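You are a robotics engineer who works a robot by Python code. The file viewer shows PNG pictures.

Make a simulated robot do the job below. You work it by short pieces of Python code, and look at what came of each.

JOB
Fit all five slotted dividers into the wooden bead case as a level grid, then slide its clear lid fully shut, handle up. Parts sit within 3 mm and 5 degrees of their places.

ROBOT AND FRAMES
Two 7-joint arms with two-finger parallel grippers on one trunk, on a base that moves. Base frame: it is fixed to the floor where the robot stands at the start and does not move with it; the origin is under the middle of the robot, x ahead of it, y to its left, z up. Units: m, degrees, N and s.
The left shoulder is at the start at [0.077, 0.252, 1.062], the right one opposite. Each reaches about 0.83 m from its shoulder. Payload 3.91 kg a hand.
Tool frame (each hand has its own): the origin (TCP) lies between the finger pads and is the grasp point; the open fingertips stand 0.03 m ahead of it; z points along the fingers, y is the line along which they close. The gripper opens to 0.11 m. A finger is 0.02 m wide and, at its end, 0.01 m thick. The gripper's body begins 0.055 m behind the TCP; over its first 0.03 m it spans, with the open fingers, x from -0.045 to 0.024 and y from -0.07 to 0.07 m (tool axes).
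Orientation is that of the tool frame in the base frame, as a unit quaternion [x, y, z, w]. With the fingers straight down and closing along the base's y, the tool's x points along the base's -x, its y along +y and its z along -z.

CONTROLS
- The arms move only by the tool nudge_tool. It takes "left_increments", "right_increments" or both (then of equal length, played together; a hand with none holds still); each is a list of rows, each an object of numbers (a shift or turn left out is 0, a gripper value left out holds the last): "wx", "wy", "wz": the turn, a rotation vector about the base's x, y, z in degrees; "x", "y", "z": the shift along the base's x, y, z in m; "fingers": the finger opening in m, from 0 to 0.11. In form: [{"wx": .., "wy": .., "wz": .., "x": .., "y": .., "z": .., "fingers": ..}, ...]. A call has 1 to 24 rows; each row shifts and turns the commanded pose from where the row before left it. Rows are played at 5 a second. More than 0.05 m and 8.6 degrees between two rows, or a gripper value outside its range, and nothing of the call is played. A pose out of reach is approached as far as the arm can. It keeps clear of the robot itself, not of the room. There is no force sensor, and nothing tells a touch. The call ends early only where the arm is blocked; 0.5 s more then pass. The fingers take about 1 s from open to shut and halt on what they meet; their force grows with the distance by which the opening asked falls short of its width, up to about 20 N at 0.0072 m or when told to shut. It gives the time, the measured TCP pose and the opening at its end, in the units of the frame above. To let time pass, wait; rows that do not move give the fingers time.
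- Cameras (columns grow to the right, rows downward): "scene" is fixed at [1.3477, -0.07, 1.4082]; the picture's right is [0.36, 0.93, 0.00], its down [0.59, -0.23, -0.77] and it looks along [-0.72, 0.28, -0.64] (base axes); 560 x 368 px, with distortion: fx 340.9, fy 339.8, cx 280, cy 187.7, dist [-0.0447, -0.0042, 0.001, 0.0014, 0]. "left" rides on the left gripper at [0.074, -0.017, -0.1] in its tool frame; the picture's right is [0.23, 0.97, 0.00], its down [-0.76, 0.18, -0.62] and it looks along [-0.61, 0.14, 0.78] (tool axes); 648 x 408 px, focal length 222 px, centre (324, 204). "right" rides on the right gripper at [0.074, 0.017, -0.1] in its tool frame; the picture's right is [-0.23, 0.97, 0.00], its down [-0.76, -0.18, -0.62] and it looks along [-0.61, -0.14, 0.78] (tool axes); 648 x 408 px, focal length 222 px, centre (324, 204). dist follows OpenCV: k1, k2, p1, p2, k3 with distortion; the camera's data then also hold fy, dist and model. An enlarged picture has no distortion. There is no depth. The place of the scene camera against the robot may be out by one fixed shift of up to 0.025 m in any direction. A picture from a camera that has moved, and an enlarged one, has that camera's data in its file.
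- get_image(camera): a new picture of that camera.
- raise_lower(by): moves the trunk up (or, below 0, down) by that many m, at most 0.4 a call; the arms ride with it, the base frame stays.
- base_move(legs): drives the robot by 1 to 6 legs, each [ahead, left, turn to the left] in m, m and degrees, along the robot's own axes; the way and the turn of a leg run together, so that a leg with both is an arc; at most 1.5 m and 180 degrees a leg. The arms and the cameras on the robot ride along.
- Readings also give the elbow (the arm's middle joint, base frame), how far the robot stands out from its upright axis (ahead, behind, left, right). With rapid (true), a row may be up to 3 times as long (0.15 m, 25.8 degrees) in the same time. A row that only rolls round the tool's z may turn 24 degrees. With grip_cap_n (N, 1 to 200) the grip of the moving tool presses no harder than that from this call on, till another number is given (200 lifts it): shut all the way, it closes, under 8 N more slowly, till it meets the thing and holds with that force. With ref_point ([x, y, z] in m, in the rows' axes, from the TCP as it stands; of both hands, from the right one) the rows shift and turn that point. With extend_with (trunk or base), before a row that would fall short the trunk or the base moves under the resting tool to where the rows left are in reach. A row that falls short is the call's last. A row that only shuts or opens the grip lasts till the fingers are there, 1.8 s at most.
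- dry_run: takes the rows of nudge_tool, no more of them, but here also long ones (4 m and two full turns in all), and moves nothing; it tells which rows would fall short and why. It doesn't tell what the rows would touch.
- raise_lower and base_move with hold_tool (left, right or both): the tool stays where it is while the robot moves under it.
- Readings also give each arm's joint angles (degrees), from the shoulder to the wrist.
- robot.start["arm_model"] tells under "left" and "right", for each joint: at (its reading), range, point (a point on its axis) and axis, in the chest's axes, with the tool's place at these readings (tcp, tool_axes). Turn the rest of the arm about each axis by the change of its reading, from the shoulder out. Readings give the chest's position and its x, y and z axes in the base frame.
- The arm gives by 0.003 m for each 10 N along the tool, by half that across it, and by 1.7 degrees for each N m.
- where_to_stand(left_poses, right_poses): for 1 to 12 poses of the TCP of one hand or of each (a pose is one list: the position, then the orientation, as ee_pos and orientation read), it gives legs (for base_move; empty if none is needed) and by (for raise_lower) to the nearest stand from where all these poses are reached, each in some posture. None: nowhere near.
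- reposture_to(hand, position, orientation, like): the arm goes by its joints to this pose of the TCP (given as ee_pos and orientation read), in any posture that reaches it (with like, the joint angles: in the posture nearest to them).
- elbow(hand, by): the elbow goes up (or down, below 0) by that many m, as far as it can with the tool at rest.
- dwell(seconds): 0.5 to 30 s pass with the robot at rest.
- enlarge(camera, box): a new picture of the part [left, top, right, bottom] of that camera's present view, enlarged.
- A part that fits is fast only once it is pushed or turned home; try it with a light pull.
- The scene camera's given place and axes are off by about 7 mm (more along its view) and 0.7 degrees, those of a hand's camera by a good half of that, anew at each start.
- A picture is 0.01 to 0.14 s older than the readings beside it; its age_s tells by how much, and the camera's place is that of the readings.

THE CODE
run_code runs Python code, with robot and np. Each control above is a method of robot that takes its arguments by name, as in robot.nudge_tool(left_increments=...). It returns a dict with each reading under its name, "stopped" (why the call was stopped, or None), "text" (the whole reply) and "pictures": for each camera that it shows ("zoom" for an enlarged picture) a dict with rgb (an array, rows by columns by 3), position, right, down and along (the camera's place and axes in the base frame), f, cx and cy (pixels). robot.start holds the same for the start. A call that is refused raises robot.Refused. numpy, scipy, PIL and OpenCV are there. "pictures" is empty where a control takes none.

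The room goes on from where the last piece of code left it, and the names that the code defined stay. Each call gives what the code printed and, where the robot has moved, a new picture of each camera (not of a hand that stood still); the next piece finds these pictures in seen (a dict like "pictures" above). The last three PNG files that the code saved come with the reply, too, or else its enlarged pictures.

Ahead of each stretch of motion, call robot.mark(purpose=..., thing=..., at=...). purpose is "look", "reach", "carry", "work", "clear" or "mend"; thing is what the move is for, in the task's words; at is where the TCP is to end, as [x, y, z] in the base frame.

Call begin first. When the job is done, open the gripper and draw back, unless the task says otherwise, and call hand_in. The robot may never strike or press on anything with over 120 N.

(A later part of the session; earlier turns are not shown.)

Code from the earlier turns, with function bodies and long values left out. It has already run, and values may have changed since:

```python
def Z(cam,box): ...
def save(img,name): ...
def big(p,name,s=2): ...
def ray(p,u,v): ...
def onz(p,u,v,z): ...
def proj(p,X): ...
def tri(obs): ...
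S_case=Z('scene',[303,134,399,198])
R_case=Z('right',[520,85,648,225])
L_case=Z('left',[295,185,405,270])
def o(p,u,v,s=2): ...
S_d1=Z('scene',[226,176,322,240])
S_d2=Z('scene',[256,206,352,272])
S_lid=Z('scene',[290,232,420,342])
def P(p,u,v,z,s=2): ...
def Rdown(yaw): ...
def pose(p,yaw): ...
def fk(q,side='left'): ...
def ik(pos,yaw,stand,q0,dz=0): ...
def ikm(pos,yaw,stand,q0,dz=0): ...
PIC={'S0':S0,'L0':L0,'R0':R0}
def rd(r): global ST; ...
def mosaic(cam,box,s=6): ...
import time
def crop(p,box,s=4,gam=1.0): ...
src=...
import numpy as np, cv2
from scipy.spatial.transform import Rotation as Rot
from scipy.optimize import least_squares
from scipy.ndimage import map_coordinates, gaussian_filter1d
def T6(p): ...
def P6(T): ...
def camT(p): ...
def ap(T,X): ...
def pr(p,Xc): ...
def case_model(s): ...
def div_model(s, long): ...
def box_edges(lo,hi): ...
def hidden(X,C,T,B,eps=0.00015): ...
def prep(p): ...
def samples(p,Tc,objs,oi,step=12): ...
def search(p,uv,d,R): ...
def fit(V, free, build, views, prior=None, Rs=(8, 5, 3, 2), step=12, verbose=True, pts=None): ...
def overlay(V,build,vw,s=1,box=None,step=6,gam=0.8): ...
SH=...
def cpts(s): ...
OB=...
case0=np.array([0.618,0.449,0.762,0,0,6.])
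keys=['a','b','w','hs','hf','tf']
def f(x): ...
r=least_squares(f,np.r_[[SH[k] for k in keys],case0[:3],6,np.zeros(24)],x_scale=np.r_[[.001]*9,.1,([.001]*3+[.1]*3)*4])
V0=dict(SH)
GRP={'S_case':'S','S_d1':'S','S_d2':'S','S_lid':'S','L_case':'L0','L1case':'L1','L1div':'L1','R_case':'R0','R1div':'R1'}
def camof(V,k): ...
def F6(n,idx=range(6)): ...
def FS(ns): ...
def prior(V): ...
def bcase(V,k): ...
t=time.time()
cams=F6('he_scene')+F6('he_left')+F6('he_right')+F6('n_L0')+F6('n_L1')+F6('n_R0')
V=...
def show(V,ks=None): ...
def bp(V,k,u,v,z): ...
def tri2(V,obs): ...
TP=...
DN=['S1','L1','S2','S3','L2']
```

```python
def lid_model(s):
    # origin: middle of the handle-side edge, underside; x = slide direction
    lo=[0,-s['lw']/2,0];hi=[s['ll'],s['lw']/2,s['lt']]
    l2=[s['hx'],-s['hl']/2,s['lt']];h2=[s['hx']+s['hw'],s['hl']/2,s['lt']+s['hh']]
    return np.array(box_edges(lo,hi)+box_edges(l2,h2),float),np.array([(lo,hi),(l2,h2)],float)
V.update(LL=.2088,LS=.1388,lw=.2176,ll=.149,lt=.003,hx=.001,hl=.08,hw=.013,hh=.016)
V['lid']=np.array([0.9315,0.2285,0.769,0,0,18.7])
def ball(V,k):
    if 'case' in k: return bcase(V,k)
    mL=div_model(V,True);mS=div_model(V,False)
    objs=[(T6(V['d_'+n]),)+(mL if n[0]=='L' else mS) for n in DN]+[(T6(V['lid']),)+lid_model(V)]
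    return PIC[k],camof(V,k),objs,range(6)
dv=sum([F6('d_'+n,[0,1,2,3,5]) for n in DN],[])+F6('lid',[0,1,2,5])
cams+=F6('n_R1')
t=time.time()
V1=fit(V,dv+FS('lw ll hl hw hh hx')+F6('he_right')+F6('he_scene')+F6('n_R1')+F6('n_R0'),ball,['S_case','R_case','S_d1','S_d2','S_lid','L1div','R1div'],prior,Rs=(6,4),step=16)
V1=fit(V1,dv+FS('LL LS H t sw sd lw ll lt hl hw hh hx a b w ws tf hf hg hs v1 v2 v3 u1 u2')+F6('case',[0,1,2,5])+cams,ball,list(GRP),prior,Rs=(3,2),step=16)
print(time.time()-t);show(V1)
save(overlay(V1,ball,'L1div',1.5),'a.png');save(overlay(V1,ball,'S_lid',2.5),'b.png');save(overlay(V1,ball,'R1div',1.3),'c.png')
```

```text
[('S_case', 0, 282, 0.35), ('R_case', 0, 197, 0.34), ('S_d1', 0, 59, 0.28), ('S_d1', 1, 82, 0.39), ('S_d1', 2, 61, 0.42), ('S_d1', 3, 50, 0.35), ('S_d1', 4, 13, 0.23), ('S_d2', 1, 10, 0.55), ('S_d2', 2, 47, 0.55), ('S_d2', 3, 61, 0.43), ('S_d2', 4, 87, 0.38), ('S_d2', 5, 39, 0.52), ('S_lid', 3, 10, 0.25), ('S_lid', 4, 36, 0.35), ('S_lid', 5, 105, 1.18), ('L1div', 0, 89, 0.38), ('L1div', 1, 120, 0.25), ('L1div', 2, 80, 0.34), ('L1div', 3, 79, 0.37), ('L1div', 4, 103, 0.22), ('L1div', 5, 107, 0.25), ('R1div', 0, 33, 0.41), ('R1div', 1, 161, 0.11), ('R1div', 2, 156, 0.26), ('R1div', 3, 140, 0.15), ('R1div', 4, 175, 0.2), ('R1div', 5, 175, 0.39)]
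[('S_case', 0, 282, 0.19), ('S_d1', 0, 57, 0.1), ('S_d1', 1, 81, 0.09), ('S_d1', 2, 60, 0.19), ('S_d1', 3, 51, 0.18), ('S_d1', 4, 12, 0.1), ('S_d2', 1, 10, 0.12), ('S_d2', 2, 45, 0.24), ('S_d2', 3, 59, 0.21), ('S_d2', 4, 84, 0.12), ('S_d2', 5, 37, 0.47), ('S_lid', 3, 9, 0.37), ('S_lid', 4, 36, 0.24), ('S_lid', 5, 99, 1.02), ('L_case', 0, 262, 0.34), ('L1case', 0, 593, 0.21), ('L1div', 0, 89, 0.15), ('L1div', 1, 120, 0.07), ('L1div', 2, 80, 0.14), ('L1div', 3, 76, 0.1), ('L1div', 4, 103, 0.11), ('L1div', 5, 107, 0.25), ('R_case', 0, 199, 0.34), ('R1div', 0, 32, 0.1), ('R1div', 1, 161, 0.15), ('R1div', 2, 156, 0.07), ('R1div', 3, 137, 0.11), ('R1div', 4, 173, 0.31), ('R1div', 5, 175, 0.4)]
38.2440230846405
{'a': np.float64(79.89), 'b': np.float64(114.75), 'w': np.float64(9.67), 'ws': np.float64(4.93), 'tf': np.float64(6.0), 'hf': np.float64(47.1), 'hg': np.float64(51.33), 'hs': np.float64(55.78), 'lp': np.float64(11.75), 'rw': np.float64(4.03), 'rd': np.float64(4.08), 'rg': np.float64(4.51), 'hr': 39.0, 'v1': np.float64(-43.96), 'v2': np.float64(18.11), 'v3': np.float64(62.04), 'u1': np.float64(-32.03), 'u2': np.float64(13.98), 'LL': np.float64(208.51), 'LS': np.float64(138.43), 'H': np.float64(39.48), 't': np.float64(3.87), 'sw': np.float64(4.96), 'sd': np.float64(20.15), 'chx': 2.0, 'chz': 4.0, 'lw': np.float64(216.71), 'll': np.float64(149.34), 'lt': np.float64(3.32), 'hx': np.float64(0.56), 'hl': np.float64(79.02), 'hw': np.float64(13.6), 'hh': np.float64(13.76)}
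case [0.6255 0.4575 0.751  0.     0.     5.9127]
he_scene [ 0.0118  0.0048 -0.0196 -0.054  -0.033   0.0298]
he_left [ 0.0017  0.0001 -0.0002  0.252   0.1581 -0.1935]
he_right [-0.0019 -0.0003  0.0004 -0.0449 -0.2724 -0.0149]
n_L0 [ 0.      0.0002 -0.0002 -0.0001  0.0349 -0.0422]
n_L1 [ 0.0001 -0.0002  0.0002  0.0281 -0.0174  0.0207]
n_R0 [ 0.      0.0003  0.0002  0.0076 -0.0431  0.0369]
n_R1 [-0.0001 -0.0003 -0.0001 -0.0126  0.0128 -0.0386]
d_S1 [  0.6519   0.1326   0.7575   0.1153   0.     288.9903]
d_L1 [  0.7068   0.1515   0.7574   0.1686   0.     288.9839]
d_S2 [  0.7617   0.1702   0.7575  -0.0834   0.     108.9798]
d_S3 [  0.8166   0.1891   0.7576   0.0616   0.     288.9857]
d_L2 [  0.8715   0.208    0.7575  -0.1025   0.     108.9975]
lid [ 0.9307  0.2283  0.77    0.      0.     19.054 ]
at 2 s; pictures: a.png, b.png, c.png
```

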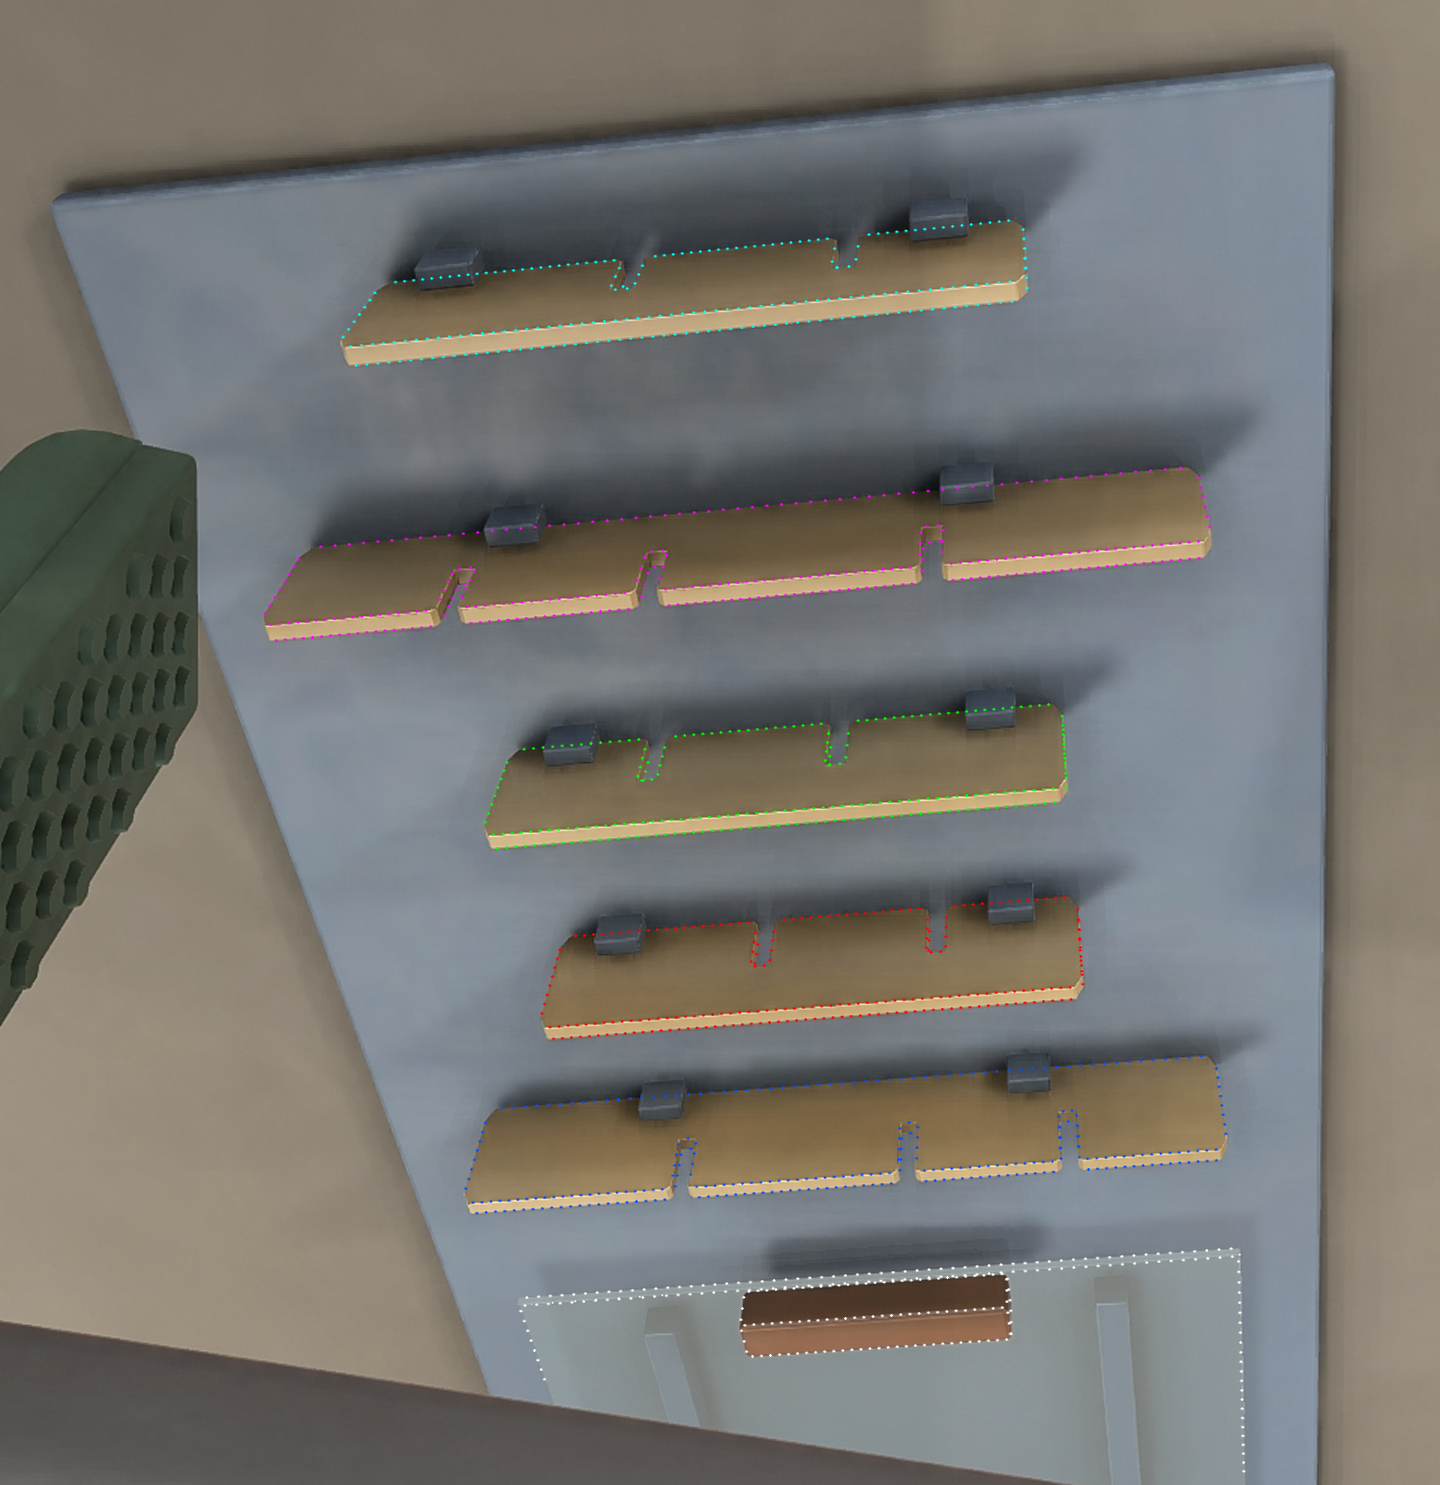

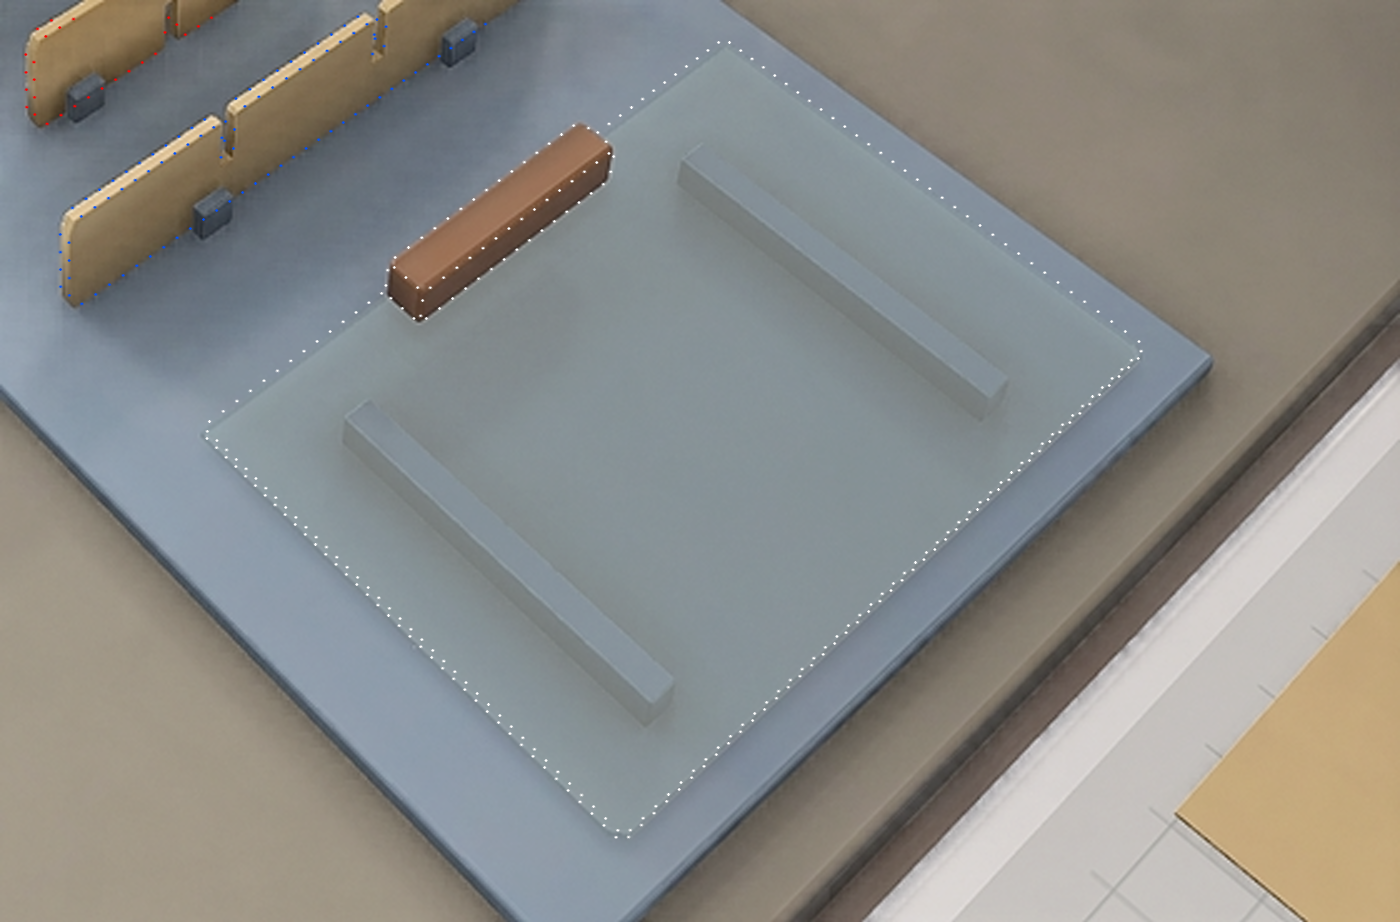

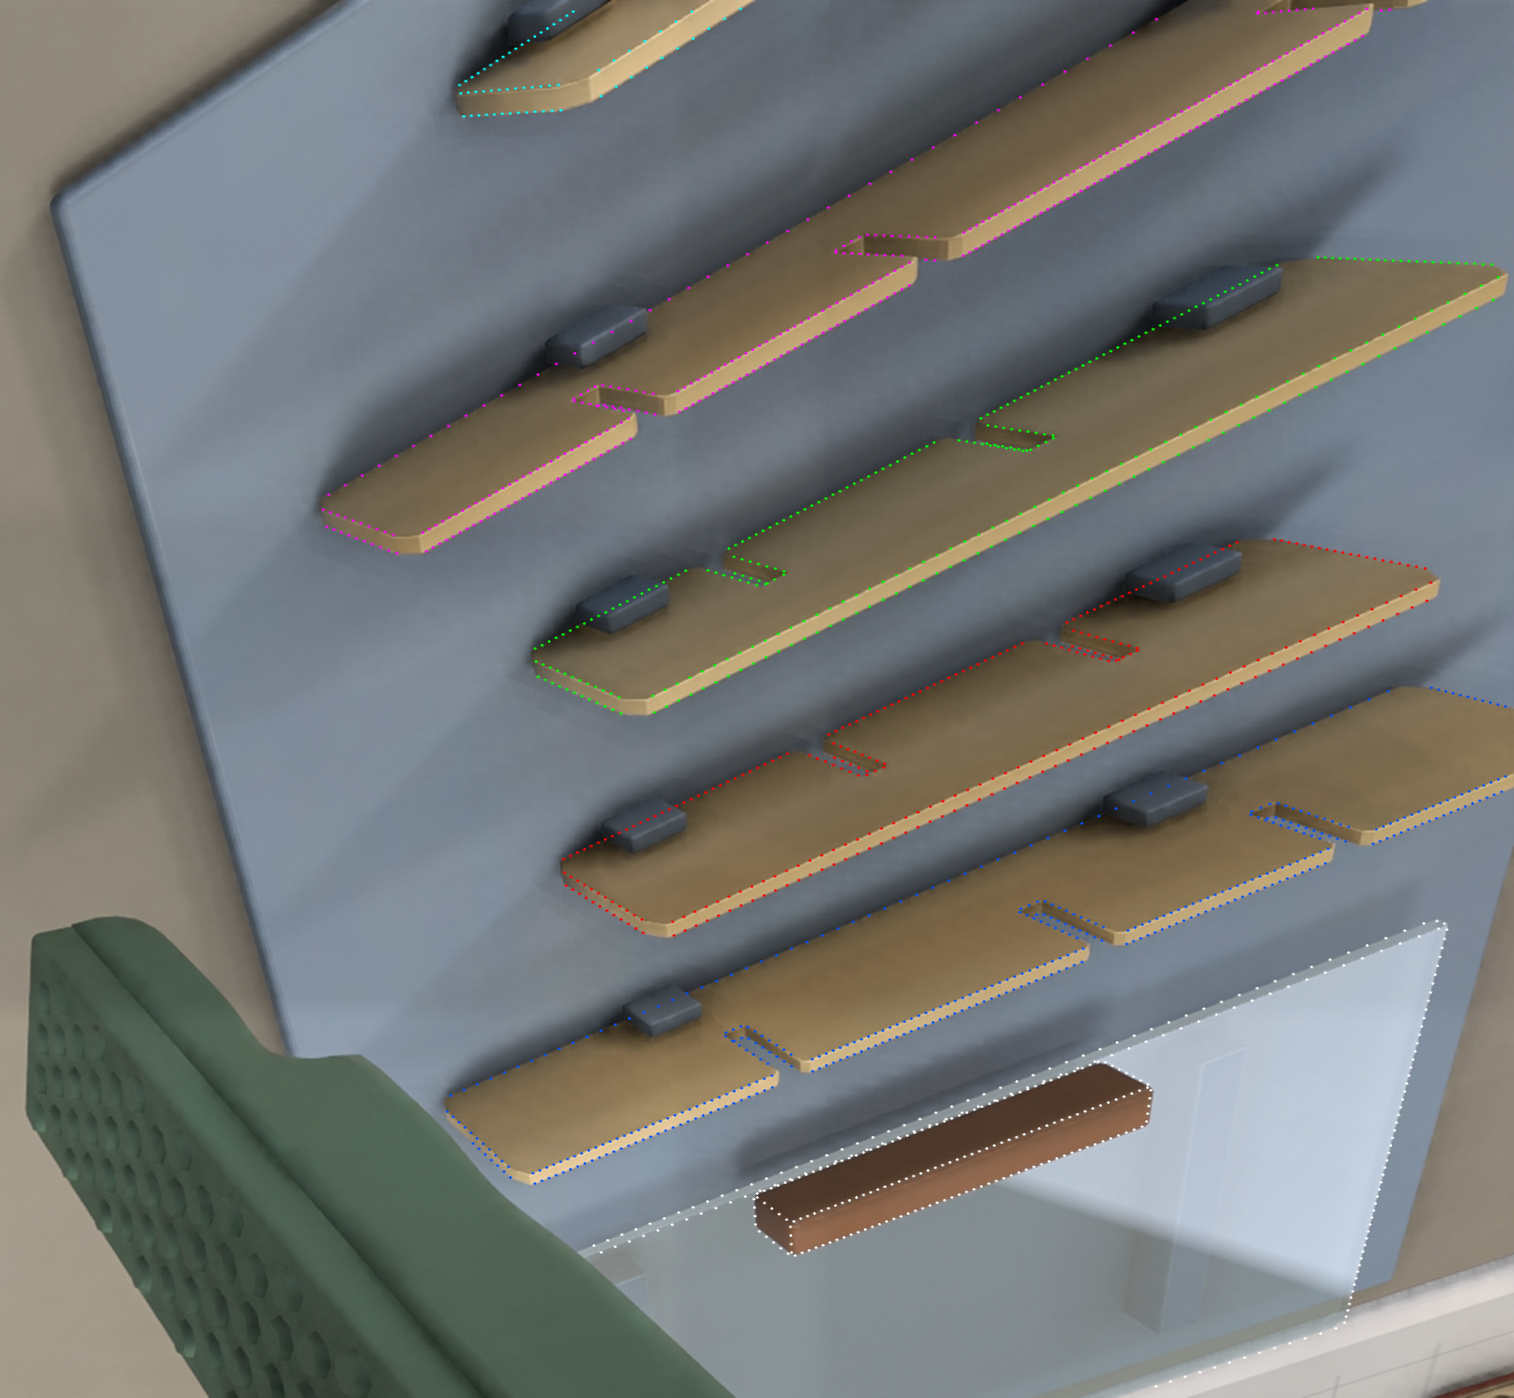

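```python
V=V1
def toolT(r=None,side='left'):
    r=r or ST;T=np.eye(4);T[:3,:3]=Rot.from_quat(r[side+'_orientation']).as_matrix();T[:3,3]=r[side+'_ee_pos'];return T
def mkT(p,yaw):
    T=np.eye(4);T[:3,:3]=Rdown(yaw).as_matrix();T[:3,3]=p;return T
CMD=mkT([0.5785,0.1738,1.0925],0.0);CMD[:3,:3]=Rot.from_quat([0.001,1,0,0]).as_matrix()
def yaw_of(T,near):
    y=np.degrees(np.arctan2(-T[1,0],-T[0,0]));return y+360*round((near-y)/360)
CY=yaw_of(CMD,0)
def tilt_of(T,yaw): return (Rot.from_matrix(Rdown(yaw).inv().as_matrix()@T[:3,:3])).as_rotvec()
def bez(P,s):
    P=[np.array(p,float) for p in P]
    while len(P)>1: P=[a*(1-s)+b*s for a,b in zip(P[:-1],P[1:])]
    return P[0]
def ease(t,a=0.25):
    v=1/(1-a)
    return np.where(t<a,v*t*t/(2*a),np.where(t>1-a,1-v*(1-t)**2/(2*a),v*(t-a/2)))
def plan(T1,yaw1,via=(),n=None,fingers=None,f0=None,turn=(0,1),vmax=0.04,wmax=8.3,T0=None,yaw0=None,a=0.25,fspan=(0,1)):
    T0=CMD if T0 is None else T0;yaw0=CY if yaw0 is None else yaw0
    yaw1=yaw_of(T1,yaw1);t0=tilt_of(T0,yaw0);t1=tilt_of(T1,yaw1)
    P=[T0[:3,3]]+list(via)+[T1[:3,3]]
    N=n or 2
    while True:
        t=np.arange(N+1)/N;s=ease(t,a);w=ease(np.clip((t-turn[0])/(turn[1]-turn[0]),0,1),0.15)
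        pos=np.array([bez(P,x) for x in s]);Rs=[Rdown(yaw0+(yaw1-yaw0)*x)*Rot.from_rotvec(t0+(t1-t0)*x) for x in w]
        dp=np.diff(pos,axis=0);dr=np.array([(b*a_.inv()).as_rotvec(degrees=True) for a_,b in zip(Rs[:-1],Rs[1:])])
        if np.linalg.norm(dp,axis=1).max()<=vmax and np.linalg.norm(dr,axis=1).max()<=wmax: break
        N+=1
    rows=[]
    for i in range(N):
        row=dict(zip(['x','y','z','wx','wy','wz'],map(float,np.r_[dp[i],dr[i]])))
        if fingers is not None:
            k=float(np.clip((t[i+1]-fspan[0])/(fspan[1]-fspan[0]),0,1));row['fingers']=float(fingers if f0 is None else f0+(fingers-f0)*k)
        rows.append(row)
    return rows
def play(rows,**kw):
    global CMD,CY
    k=int(np.ceil(len(rows)/24));m=int(np.ceil(len(rows)/k))
    for i in range(0,len(rows),m):
        ch=rows[i:i+m];r=robot.nudge_tool(left_increments=ch,**kw)
        for w in ch:
            CMD[:3,3]+=[w.get(c,0) for c in 'xyz'];CMD[:3,:3]=Rot.from_rotvec([w.get(c,0) for c in('wx','wy','wz')],degrees=True).as_matrix()@CMD[:3,:3];CY=yaw_of(CMD,CY)
        if r['stopped']: print(r['text']);break
    rd(r);M=toolT()
    print('cmd',CMD[:3,3],round(CY,2),'meas-cmd mm',((M[:3,3]-CMD[:3,3])*1000).round(1),'deg',Rot.from_matrix(M[:3,:3]@CMD[:3,:3].T).as_rotvec(degrees=True).round(2))
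    return r
def dry(rows):
    if len(rows)>24:
        out=[]
        g=int(np.ceil(len(rows)/24))
        for i in range(0,len(rows),g):
            ch=rows[i:i+g];R=Rot.identity()
            for w in ch: R=Rot.from_rotvec([w.get(c,0) for c in('wx','wy','wz')],degrees=True)*R
            out.append(dict(zip(['x','y','z','wx','wy','wz'],map(float,np.r_[[sum(w.get(c,0) for w in ch) for c in 'xyz'],R.as_rotvec(degrees=True)]))))
        rows=out
    print(robot.dry_run(left_increments=rows)['text'])
H1=mkT([0.8715,0.208,0.855],109)
rows=plan(H1,109,via=[[0.72,0.19,1.04],[0.8715,0.208,0.95]],fingers=0.026,f0=0.11,turn=(0,0.92),fspan=(0.1,0.8))
print(len(rows));dry(rows)
# check the rest of the job roughly
def chain(lst):
    rows=[];T0=CMD;y0=CY
    for p,y in lst:
        T=mkT(p,y);n=int(max(1,np.ceil(abs(y-y0)/100)))
        for i in range(n): rows.append(dict(zip(['x','y','z','wz'],map(float,np.r_[(T[:3,3]-T0[:3,3])/n,(y-y0)/n]))))
        T0=T;y0=y
    return rows
dry(chain([([.8715,.208,.855],109),([.8715,.208,.805],109),([.8715,.208,.9],109),([.64,.459,.88],96),([.64,.459,.805],96),([.64,.459,.88],96),([.707,.1515,.88],109),([.707,.1515,.805],109),([.707,.1515,.88],109),([.594,.454,.88],276),([.594,.454,.805],276)]))
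```

```text
17
every row is in reach
every row is in reach
at 2 s; pictures: scene
```

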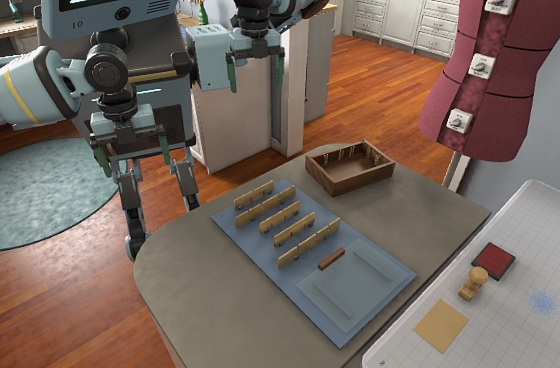

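```python
robot.mark(purpose='reach',thing='first long slotted divider',at=[0.8715,0.208,0.806])
r=play(rows);print(r['text'])
```

```text
stopped None t 6.1 L [0.8733 0.2098 0.8543] [ 0.816 -0.578 -0.001  0.   ] 0.0258 q [-32.2, 138.7, 43.4, 81.9, -65.0, 66.1, -43.4] el [0.6071, 0.3137, 1.1576]
cmd [0.8715 0.208  0.855 ] 109.0 meas-cmd mm [ 1.8  1.8 -0.7] deg [0.07 0.09 0.38]
clock: 6.1
left_ee_pos: [0.8733, 0.2098, 0.8543]
left_orientation: [0.816, -0.578, -0.001, 0.0]
left_grip_width: 0.0258
left_joint angles: [-32.2, 138.7, 43.4, 81.9, -65.0, 66.1, -43.4]
left_elbow: [0.6071, 0.3137, 1.1576]
right_ee_pos: [0.7145, -0.1398, 1.0129]
right_orientation: [0.0, 1.0, 0.0, 0.0]
right_grip_width: 0.1097
right_joint angles: [136.2, 13.5, -81.4, 99.9, -74.3, 99.0, -91.3]
right_elbow: [0.6783, -0.4417, 1.1479]
left joints allow a turn about the tool's z of: [130.0, -220.0]
trunk travel left (down, up): [-0.325, 0.189]
robot x, y, heading: [0.2833, -0.1446, -0.0]
stands out: [0.654, 0.311, 0.535, 0.358]
chest position: [0.3434, -0.1403, 1.0738]
chest axes: [[0.8464, -0.0001, -0.5326], [0.0, 1.0, 0.0], [0.5326, 0.0, 0.8464]]
at 6 s; pictures: scene, left
```

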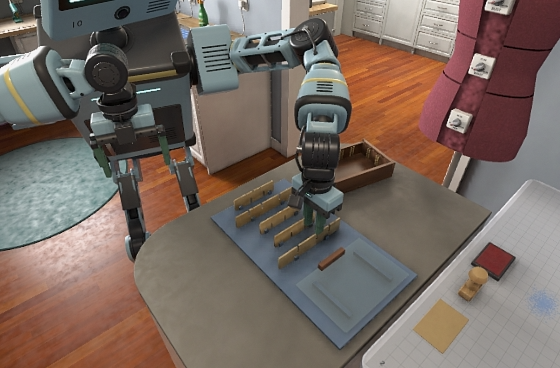

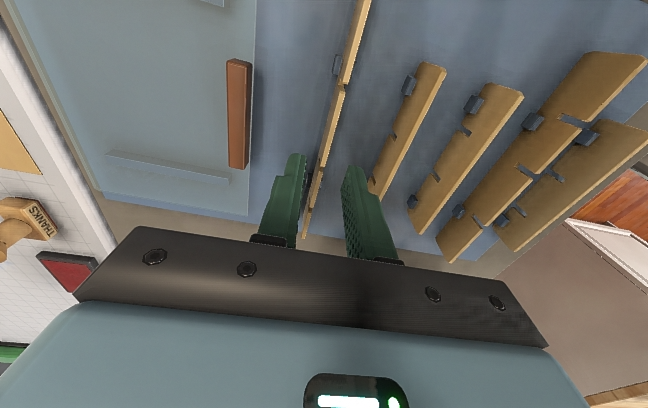

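```python
def snap(name,box=(0,0,648,280),s=3,cam='left',grp=None):
    PIC[name]=mosaic(cam,list(box),s);PIC[name]['cmd']=CMD.copy();g=grp or name;GRP[name]=g if cam!='scene' else 'S'
    if cam!='scene': V.setdefault('n_'+g,np.zeros(6))
    return PIC[name]
t=time.time();snap('h1');print(time.time()-t)
Vt=fit(V,F6('n_h1'),ball,['h1'],None,Rs=(20,12,6,3),step=16);print(Vt['n_h1'])
save(overlay(Vt,ball,'h1',1),'a.png')
```

```text
18.662227869033813
[('h1', 0, 120, 0.21), ('h1', 1, 180, 0.18), ('h1', 2, 112, 0.3), ('h1', 3, 82, 0.33), ('h1', 4, 141, 0.33), ('h1', 5, 203, 1.37)]
[-0.0021  0.0026  0.0019 -0.0613  0.1737 -0.0016]
at 6 s; pictures: a.png
```

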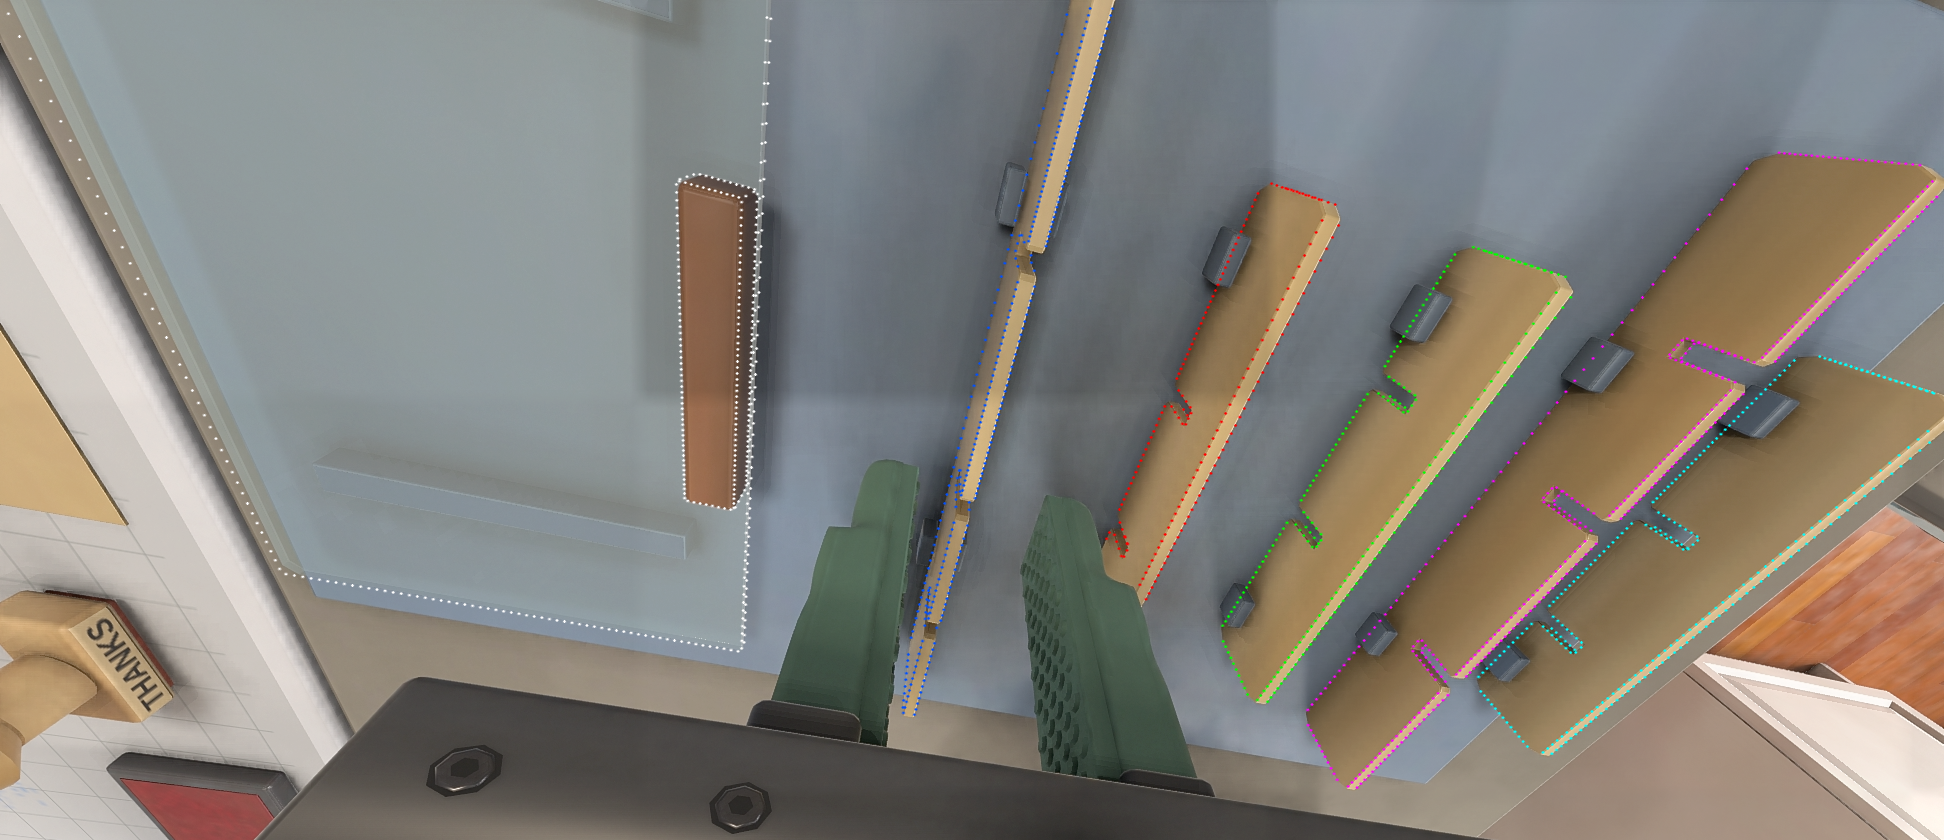

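```python
V['n_h1']=Vt['n_h1']
dv=sum([F6('d_'+n,[0,1,2,3,5]) for n in DN],[])+F6('lid',[0,1,2,5])
V['ll']=0.1475
def camfree(): return sum([F6(k) for k in V if k.startswith('n_') or k.startswith('he_')],[])
V2=fit(V,FS('lw ll lt hl hw hh hx')+F6('lid',[0,1,2,5]),ball,['h1','L1div','R1div','S_d2'],None,Rs=(10,6,3),step=16)
V2=fit(V2,dv+FS('LL LS H t sw sd lw ll lt hl hw hh hx a b w ws tf hf hg hs v1 v2 v3 u1 u2')+F6('case',[0,1,2,5])+camfree(),ball,list(GRP),prior,Rs=(3,2),step=20,verbose=False)
show(V2)
for k in ('h1','L1div','R1div'):
    p=PIC[k];Tt=np.eye(4);Tt[:3,:3]=Rot.from_quat(p['quat']).as_matrix();Tt[:3,3]=p['tcp'];print(k,P6(np.linalg.inv(Tt)@camT(p)))
save(np.hstack([crop(PIC['h1'],[840,430,1140,640],3,.6),crop(PIC['L1div'],[0,270,160,480],3,.6)]),'a.png')
save(crop(PIC['L1case'],[90,530,330,690],4,.6),'b.png')
save(overlay(V2,ball,'h1',1.5,box=[0,0,900,700],step=14),'c.png')
```

```text
[('h1', 0, 120, 0.22), ('h1', 1, 180, 0.18), ('h1', 2, 111, 0.31), ('h1', 3, 82, 0.34), ('h1', 4, 141, 0.33), ('h1', 5, 232, 0.34), ('L1div', 0, 89, 0.14), ('L1div', 1, 120, 0.07), ('L1div', 2, 80, 0.14), ('L1div', 3, 77, 0.1), ('L1div', 4, 103, 0.11), ('L1div', 5, 107, 0.36), ('R1div', 0, 33, 0.1), ('R1div', 1, 161, 0.16), ('R1div', 2, 156, 0.07), ('R1div', 3, 139, 0.11), ('R1div', 4, 174, 0.31), ('R1div', 5, 175, 0.44), ('S_d2', 1, 10, 0.12), ('S_d2', 2, 45, 0.25), ('S_d2', 3, 59, 0.21), ('S_d2', 4, 84, 0.12), ('S_d2', 5, 38, 0.37)]
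{'a': np.float64(79.91), 'b': np.float64(114.83), 'w': np.float64(9.69), 'ws': np.float64(4.91), 'tf': np.float64(6.01), 'hf': np.float64(47.12), 'hg': np.float64(51.36), 'hs': np.float64(55.81), 'lp': np.float64(11.75), 'rw': np.float64(4.03), 'rd': np.float64(4.08), 'rg': np.float64(4.51), 'hr': 39.0, 'v1': np.float64(-44.0), 'v2': np.float64(18.04), 'v3': np.float64(62.04), 'u1': np.float64(-32.02), 'u2': np.float64(14.0), 'LL': np.float64(208.58), 'LS': np.float64(138.59), 'H': np.float64(39.64), 't': np.float64(3.81), 'sw': np.float64(4.92), 'sd': np.float64(20.21), 'chx': 2.0, 'chz': 4.0, 'lw': np.float64(216.52), 'll': np.float64(148.33), 'lt': np.float64(3.8), 'hx': np.float64(0.14), 'hl': np.float64(79.31), 'hw': np.float64(13.31), 'hh': np.float64(14.07)}
case [0.6269 0.4561 0.7506 0.     0.     5.8485]
he_scene [ 0.0088  0.0054 -0.0206 -0.0946  0.082   0.0386]
he_left [ 0.0002  0.0008  0.0003  0.246   0.1491 -0.1664]
he_right [-0.003   0.0006  0.0012 -0.0331 -0.3182  0.022 ]
n_L0 [ 0.0001  0.0001 -0.0002  0.0079  0.0315 -0.0272]
n_L1 [ 0.     -0.0003  0.0003  0.048  -0.0382  0.047 ]
n_R0 [ 0.      0.0003  0.0002 -0.0008 -0.0366  0.0384]
n_R1 [-0.0002 -0.0002 -0.0001 -0.0029  0.0012 -0.0359]
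d_S1 [  0.653    0.1311   0.757    0.1407   0.     288.9195]
d_L1 [  0.708    0.1499   0.757    0.2121   0.     288.9127]
d_S2 [  0.7629   0.1686   0.7572  -0.1669   0.     108.9171]
d_S3 [  0.8177   0.1874   0.7572   0.1627   0.     288.9163]
d_L2 [  0.8726   0.2062   0.7572  -0.1871   0.     108.9195]
lid [ 0.9324  0.2267  0.7691  0.      0.     18.9464]
n_h1 [-0.0001  0.0003 -0.0001 -0.0286  0.0231 -0.0383]
h1 [  0.0744  -0.0178  -0.1007 -38.6078   0.0653  76.888 ]
L1div [  0.0721  -0.016   -0.1013 -38.6206  -0.0171  76.6477]
R1div [  0.0739   0.0169  -0.1015 -38.5175   0.0997 103.1276]
at 6 s; pictures: a.png, b.png, c.png
```

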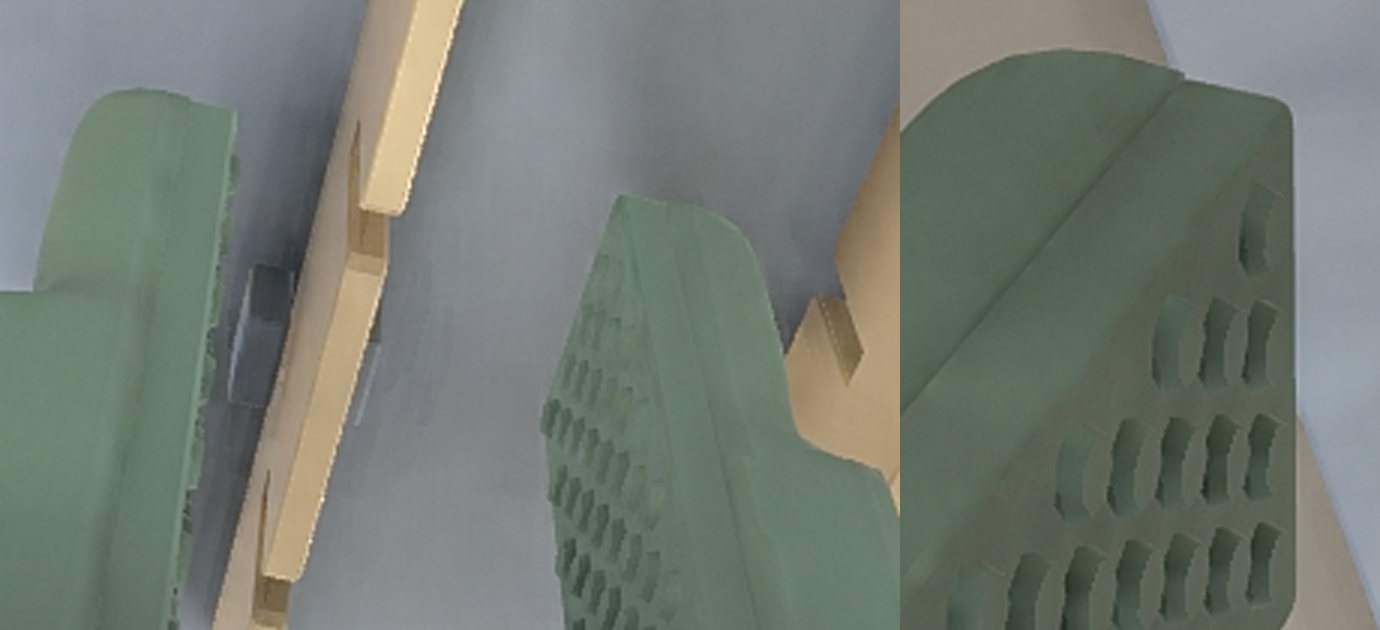

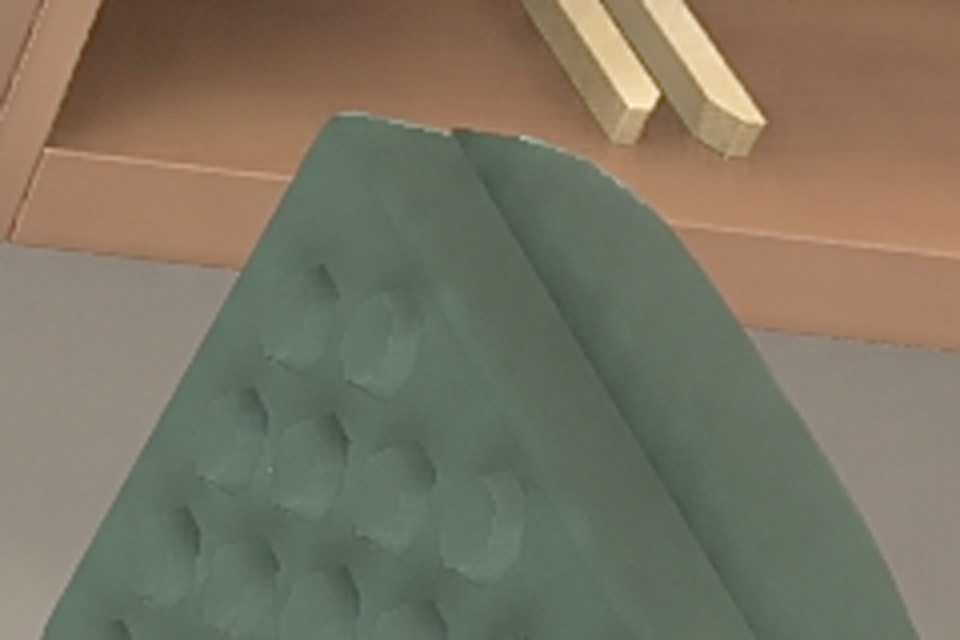

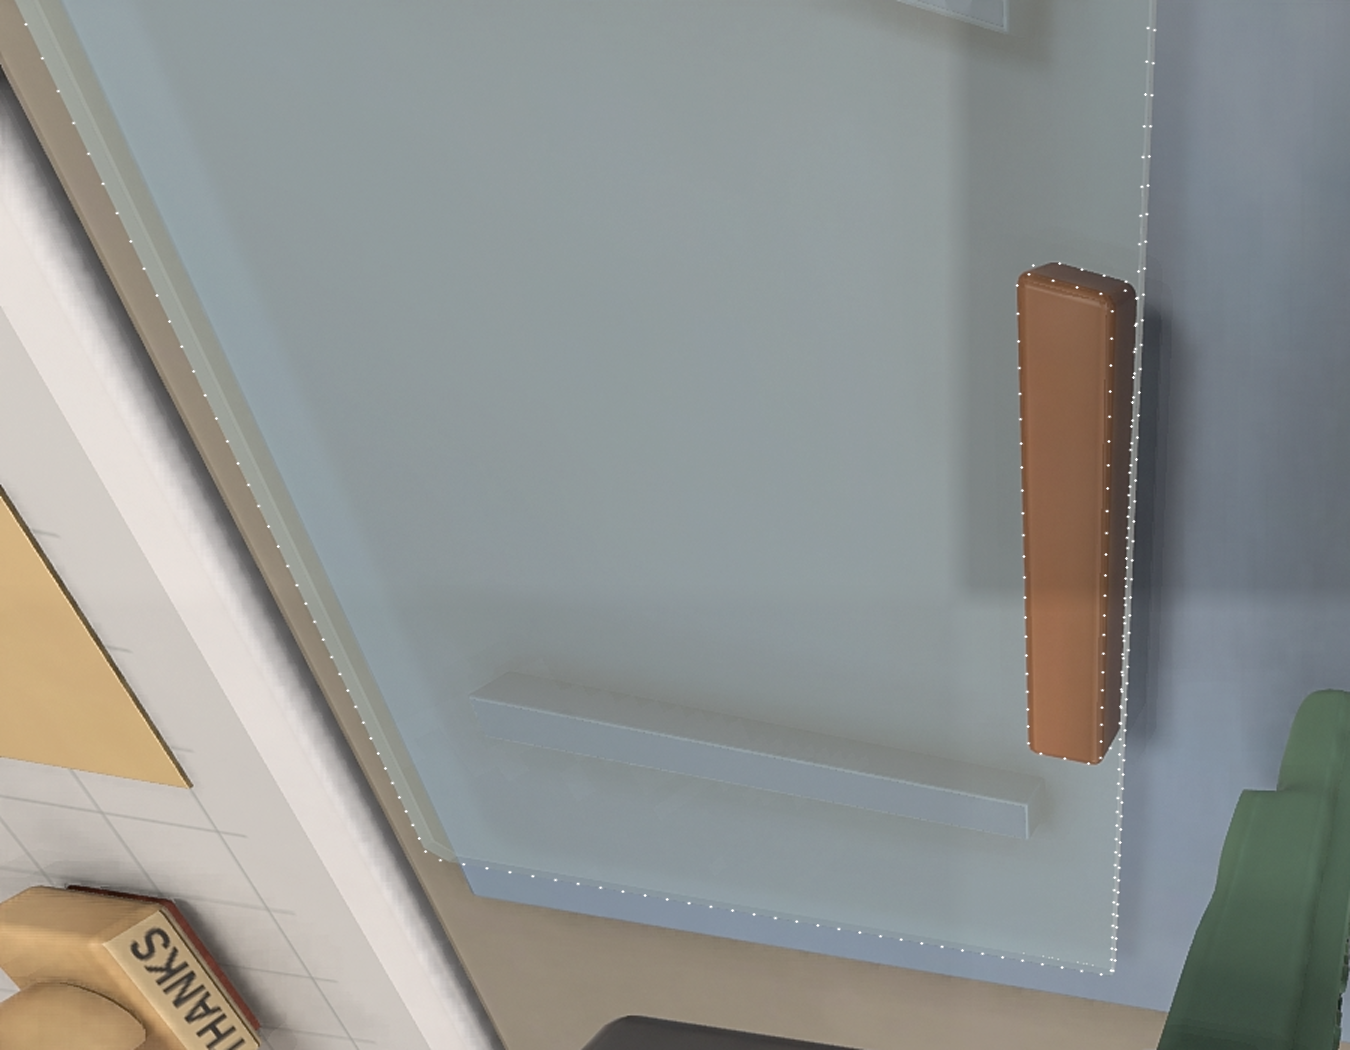

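```python
V=V2
Rn=np.array([[0.23,0.97,0],[-0.76,0.18,-0.62],[-0.61,0.14,0.78]]).T
print(Rot.from_matrix(Rn).as_euler('xyz',degrees=True))
fo=[('h1',919,467,-.0129),('h1',1047,494.7,.0129),('L1div',131.3,304.3,-.0549),('L1case',173.7,558,.0549)]
Xn=T6([0.074,-0.017,-0.1,-38.6,0,76.9])
def f(x):
    X=Xn@T6(np.r_[0,0,0,V['he_left'][3:]]);X[:3,3]+=x[:3];o=[]
    for k,u,v,y in fo:
        o+=list((pr(PIC[k],ap(np.linalg.inv(X),np.array([[0.01,y+np.sign(y)*x[3],0.03]])))[0]-[u,v])*660/PIC[k]['f'])
    return np.array(o)
r=least_squares(f,np.zeros(4),x_scale=1e-3);print(r.x*1000,r.fun)
X_he=Xn@T6(np.r_[0,0,0,V['he_left'][3:]]);print('from he',(Xn@T6(V['he_left']))[:3,3]-Xn[:3,3])
X_he[:3,3]+=r.x[:3]
Tool=camof(V,'h1')@np.linalg.inv(X_he);print('tool in model world',Tool[:3,3],yaw_of(Tool,109),np.degrees(tilt_of(Tool,109.3)))
print('L2 in tool',P6(np.linalg.inv(Tool)@T6(V['d_L2'])))
sc=mosaic('scene',[280,170,360,250],6);sc['cam']='scene'
im=sc['rgb'].copy();im=cv2.resize(im,None,fx=2,fy=2,interpolation=cv2.INTER_CUBIC)
pts=np.array([[x,y,0.03] for x in(-.01,.01) for y in(-.0229,-.0129,.0129,.0229)])
for u in pr(sc,ap(np.linalg.inv(camT(sc)@T6(V['he_scene']))@Tool,pts)): cv2.circle(im,(int(u[0]*2+1),int(u[1]*2+1)),2,(255,0,0),-1)
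save(im,'a.png')
```

```text
[-38.5932  -0.0977  76.7459]
[-0.9669 -0.5731  3.0397  1.0002] [-0.3352  0.0542 -0.3171 -0.1177  0.2088  0.4055  0.4559 -0.3901]
from he [-0.0007  0.0004 -0.0002]
tool in model world [0.8732 0.2093 0.8586] 109.43384275108589 [-0.1324 -0.1154 -0.134 ]
L2 in tool [   0.0029    0.0013    0.1014  179.6796   -0.1144 -179.4854]
at 6 s; pictures: a.png
```

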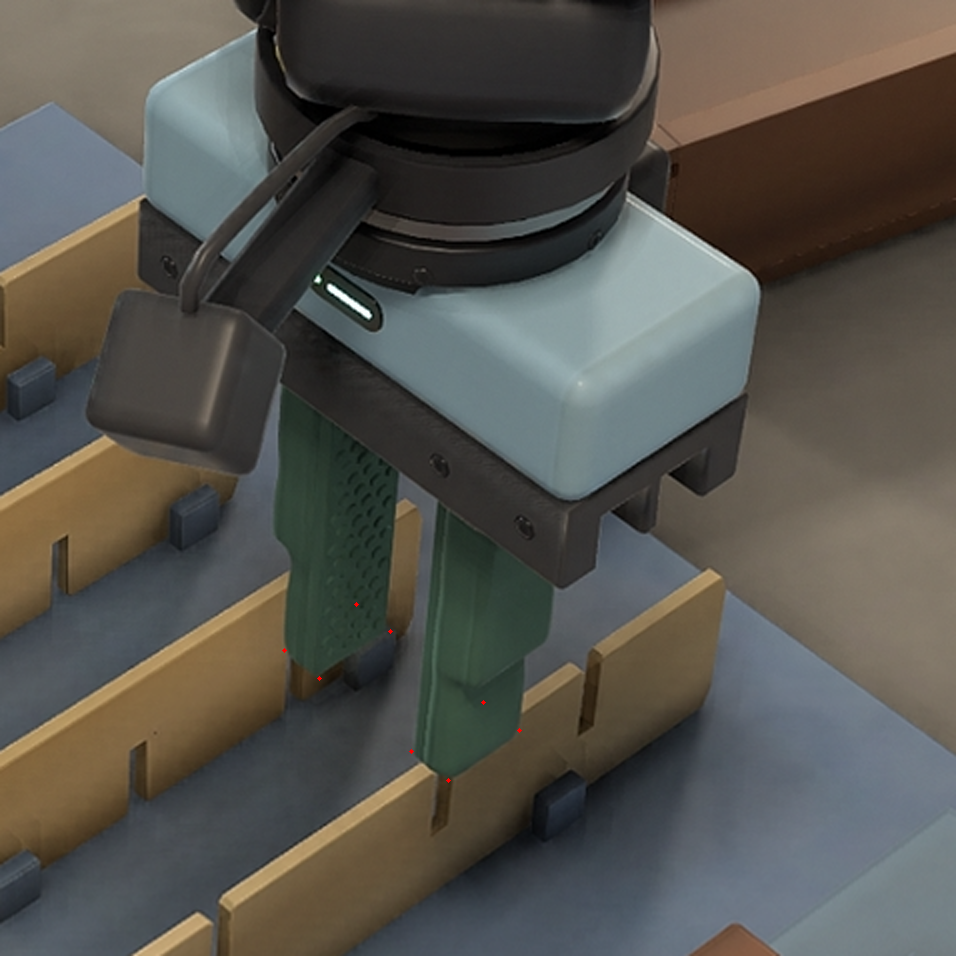

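```python
def corrected(Tdes,Tact,rot=1.0):
    T=CMD.copy();T[:3,3]+=Tdes[:3,3]-Tact[:3,3]
    T[:3,:3]=Rot.from_rotvec(rot*Rot.from_matrix(Tdes[:3,:3]@Tact[:3,:3].T).as_rotvec()).as_matrix()@CMD[:3,:3];return T
GZ=0.0487
des=mkT(V['d_L2'][:3]+[0,0,GZ],108.92)
G=corrected(des,Tool);print(G[:3,3],yaw_of(G,109))
rows=plan(G,109,via=[np.r_[G[:2,3],G[2,3]+0.03]],n=5,fingers=0.016,f0=0.026)
robot.mark(purpose='reach',thing='first long slotted divider',at=list(map(float,G[:3,3])))
r=play(rows+[{'fingers':0.0}])
snap('g1')
Vt=fit(V,F6('n_g1'),lambda V,k:ball(V,k)[:3]+([0,1,2,3,5],),['g1'],None,Rs=(20,12,6,3),step=16);print(Vt['n_g1'])
Vt=fit(Vt,F6('d_L2'),lambda V,k:ball(V,k)[:3]+([4],),['g1'],None,Rs=(10,6,3),step=12);print(Vt['d_L2'],V['d_L2'],Vt['_sd'])
Tool=camof(Vt,'g1')@np.linalg.inv(X_he);print('tool in model world',Tool[:3,3],yaw_of(Tool,109),np.degrees(tilt_of(Tool,109)))
print('L2 in tool',P6(np.linalg.inv(Tool)@T6(Vt['d_L2'])))
save(overlay(Vt,ball,'g1',1,step=14),'a.png')
```

```text
[0.8709 0.2049 0.8023] 108.48589070712245
stopped None t 7.9 L [0.8694 0.2052 0.8029] [ 0.813 -0.582  0.001 -0.001] 0.0032 q [-37.4, 139.8, 41.9, 81.8, -66.7, 59.6, -42.6] el [0.6153, 0.3085, 1.1357]
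cmd [0.8709 0.2049 0.8023] 108.49 meas-cmd mm [-1.5  0.3  0.6] deg [0.09 0.   0.32]
[('g1', 0, 52, 0.32), ('g1', 1, 141, 0.16), ('g1', 2, 131, 0.3), ('g1', 3, 118, 0.38), ('g1', 5, 196, 0.34)]
[-0.0022  0.0007 -0.0002  0.0522  0.0996 -0.071 ]
[('g1', 4, 115, 0.14)]
[  0.8712   0.2079   0.7575  -0.0905  -2.3908 108.5242] [  0.8726   0.2062   0.7572  -0.1871   0.     108.9195] [0.0002 0.0007 0.0018 0.1203 1.3625 0.2123]
tool in model world [0.8715 0.2065 0.8059] 108.95762467777445 [0.1764 0.1314 0.0422]
L2 in tool [  -0.0016   -0.0001    0.0484 -179.9128    2.5208 -179.5587]
at 8 s; pictures: scene, left, a.png
```

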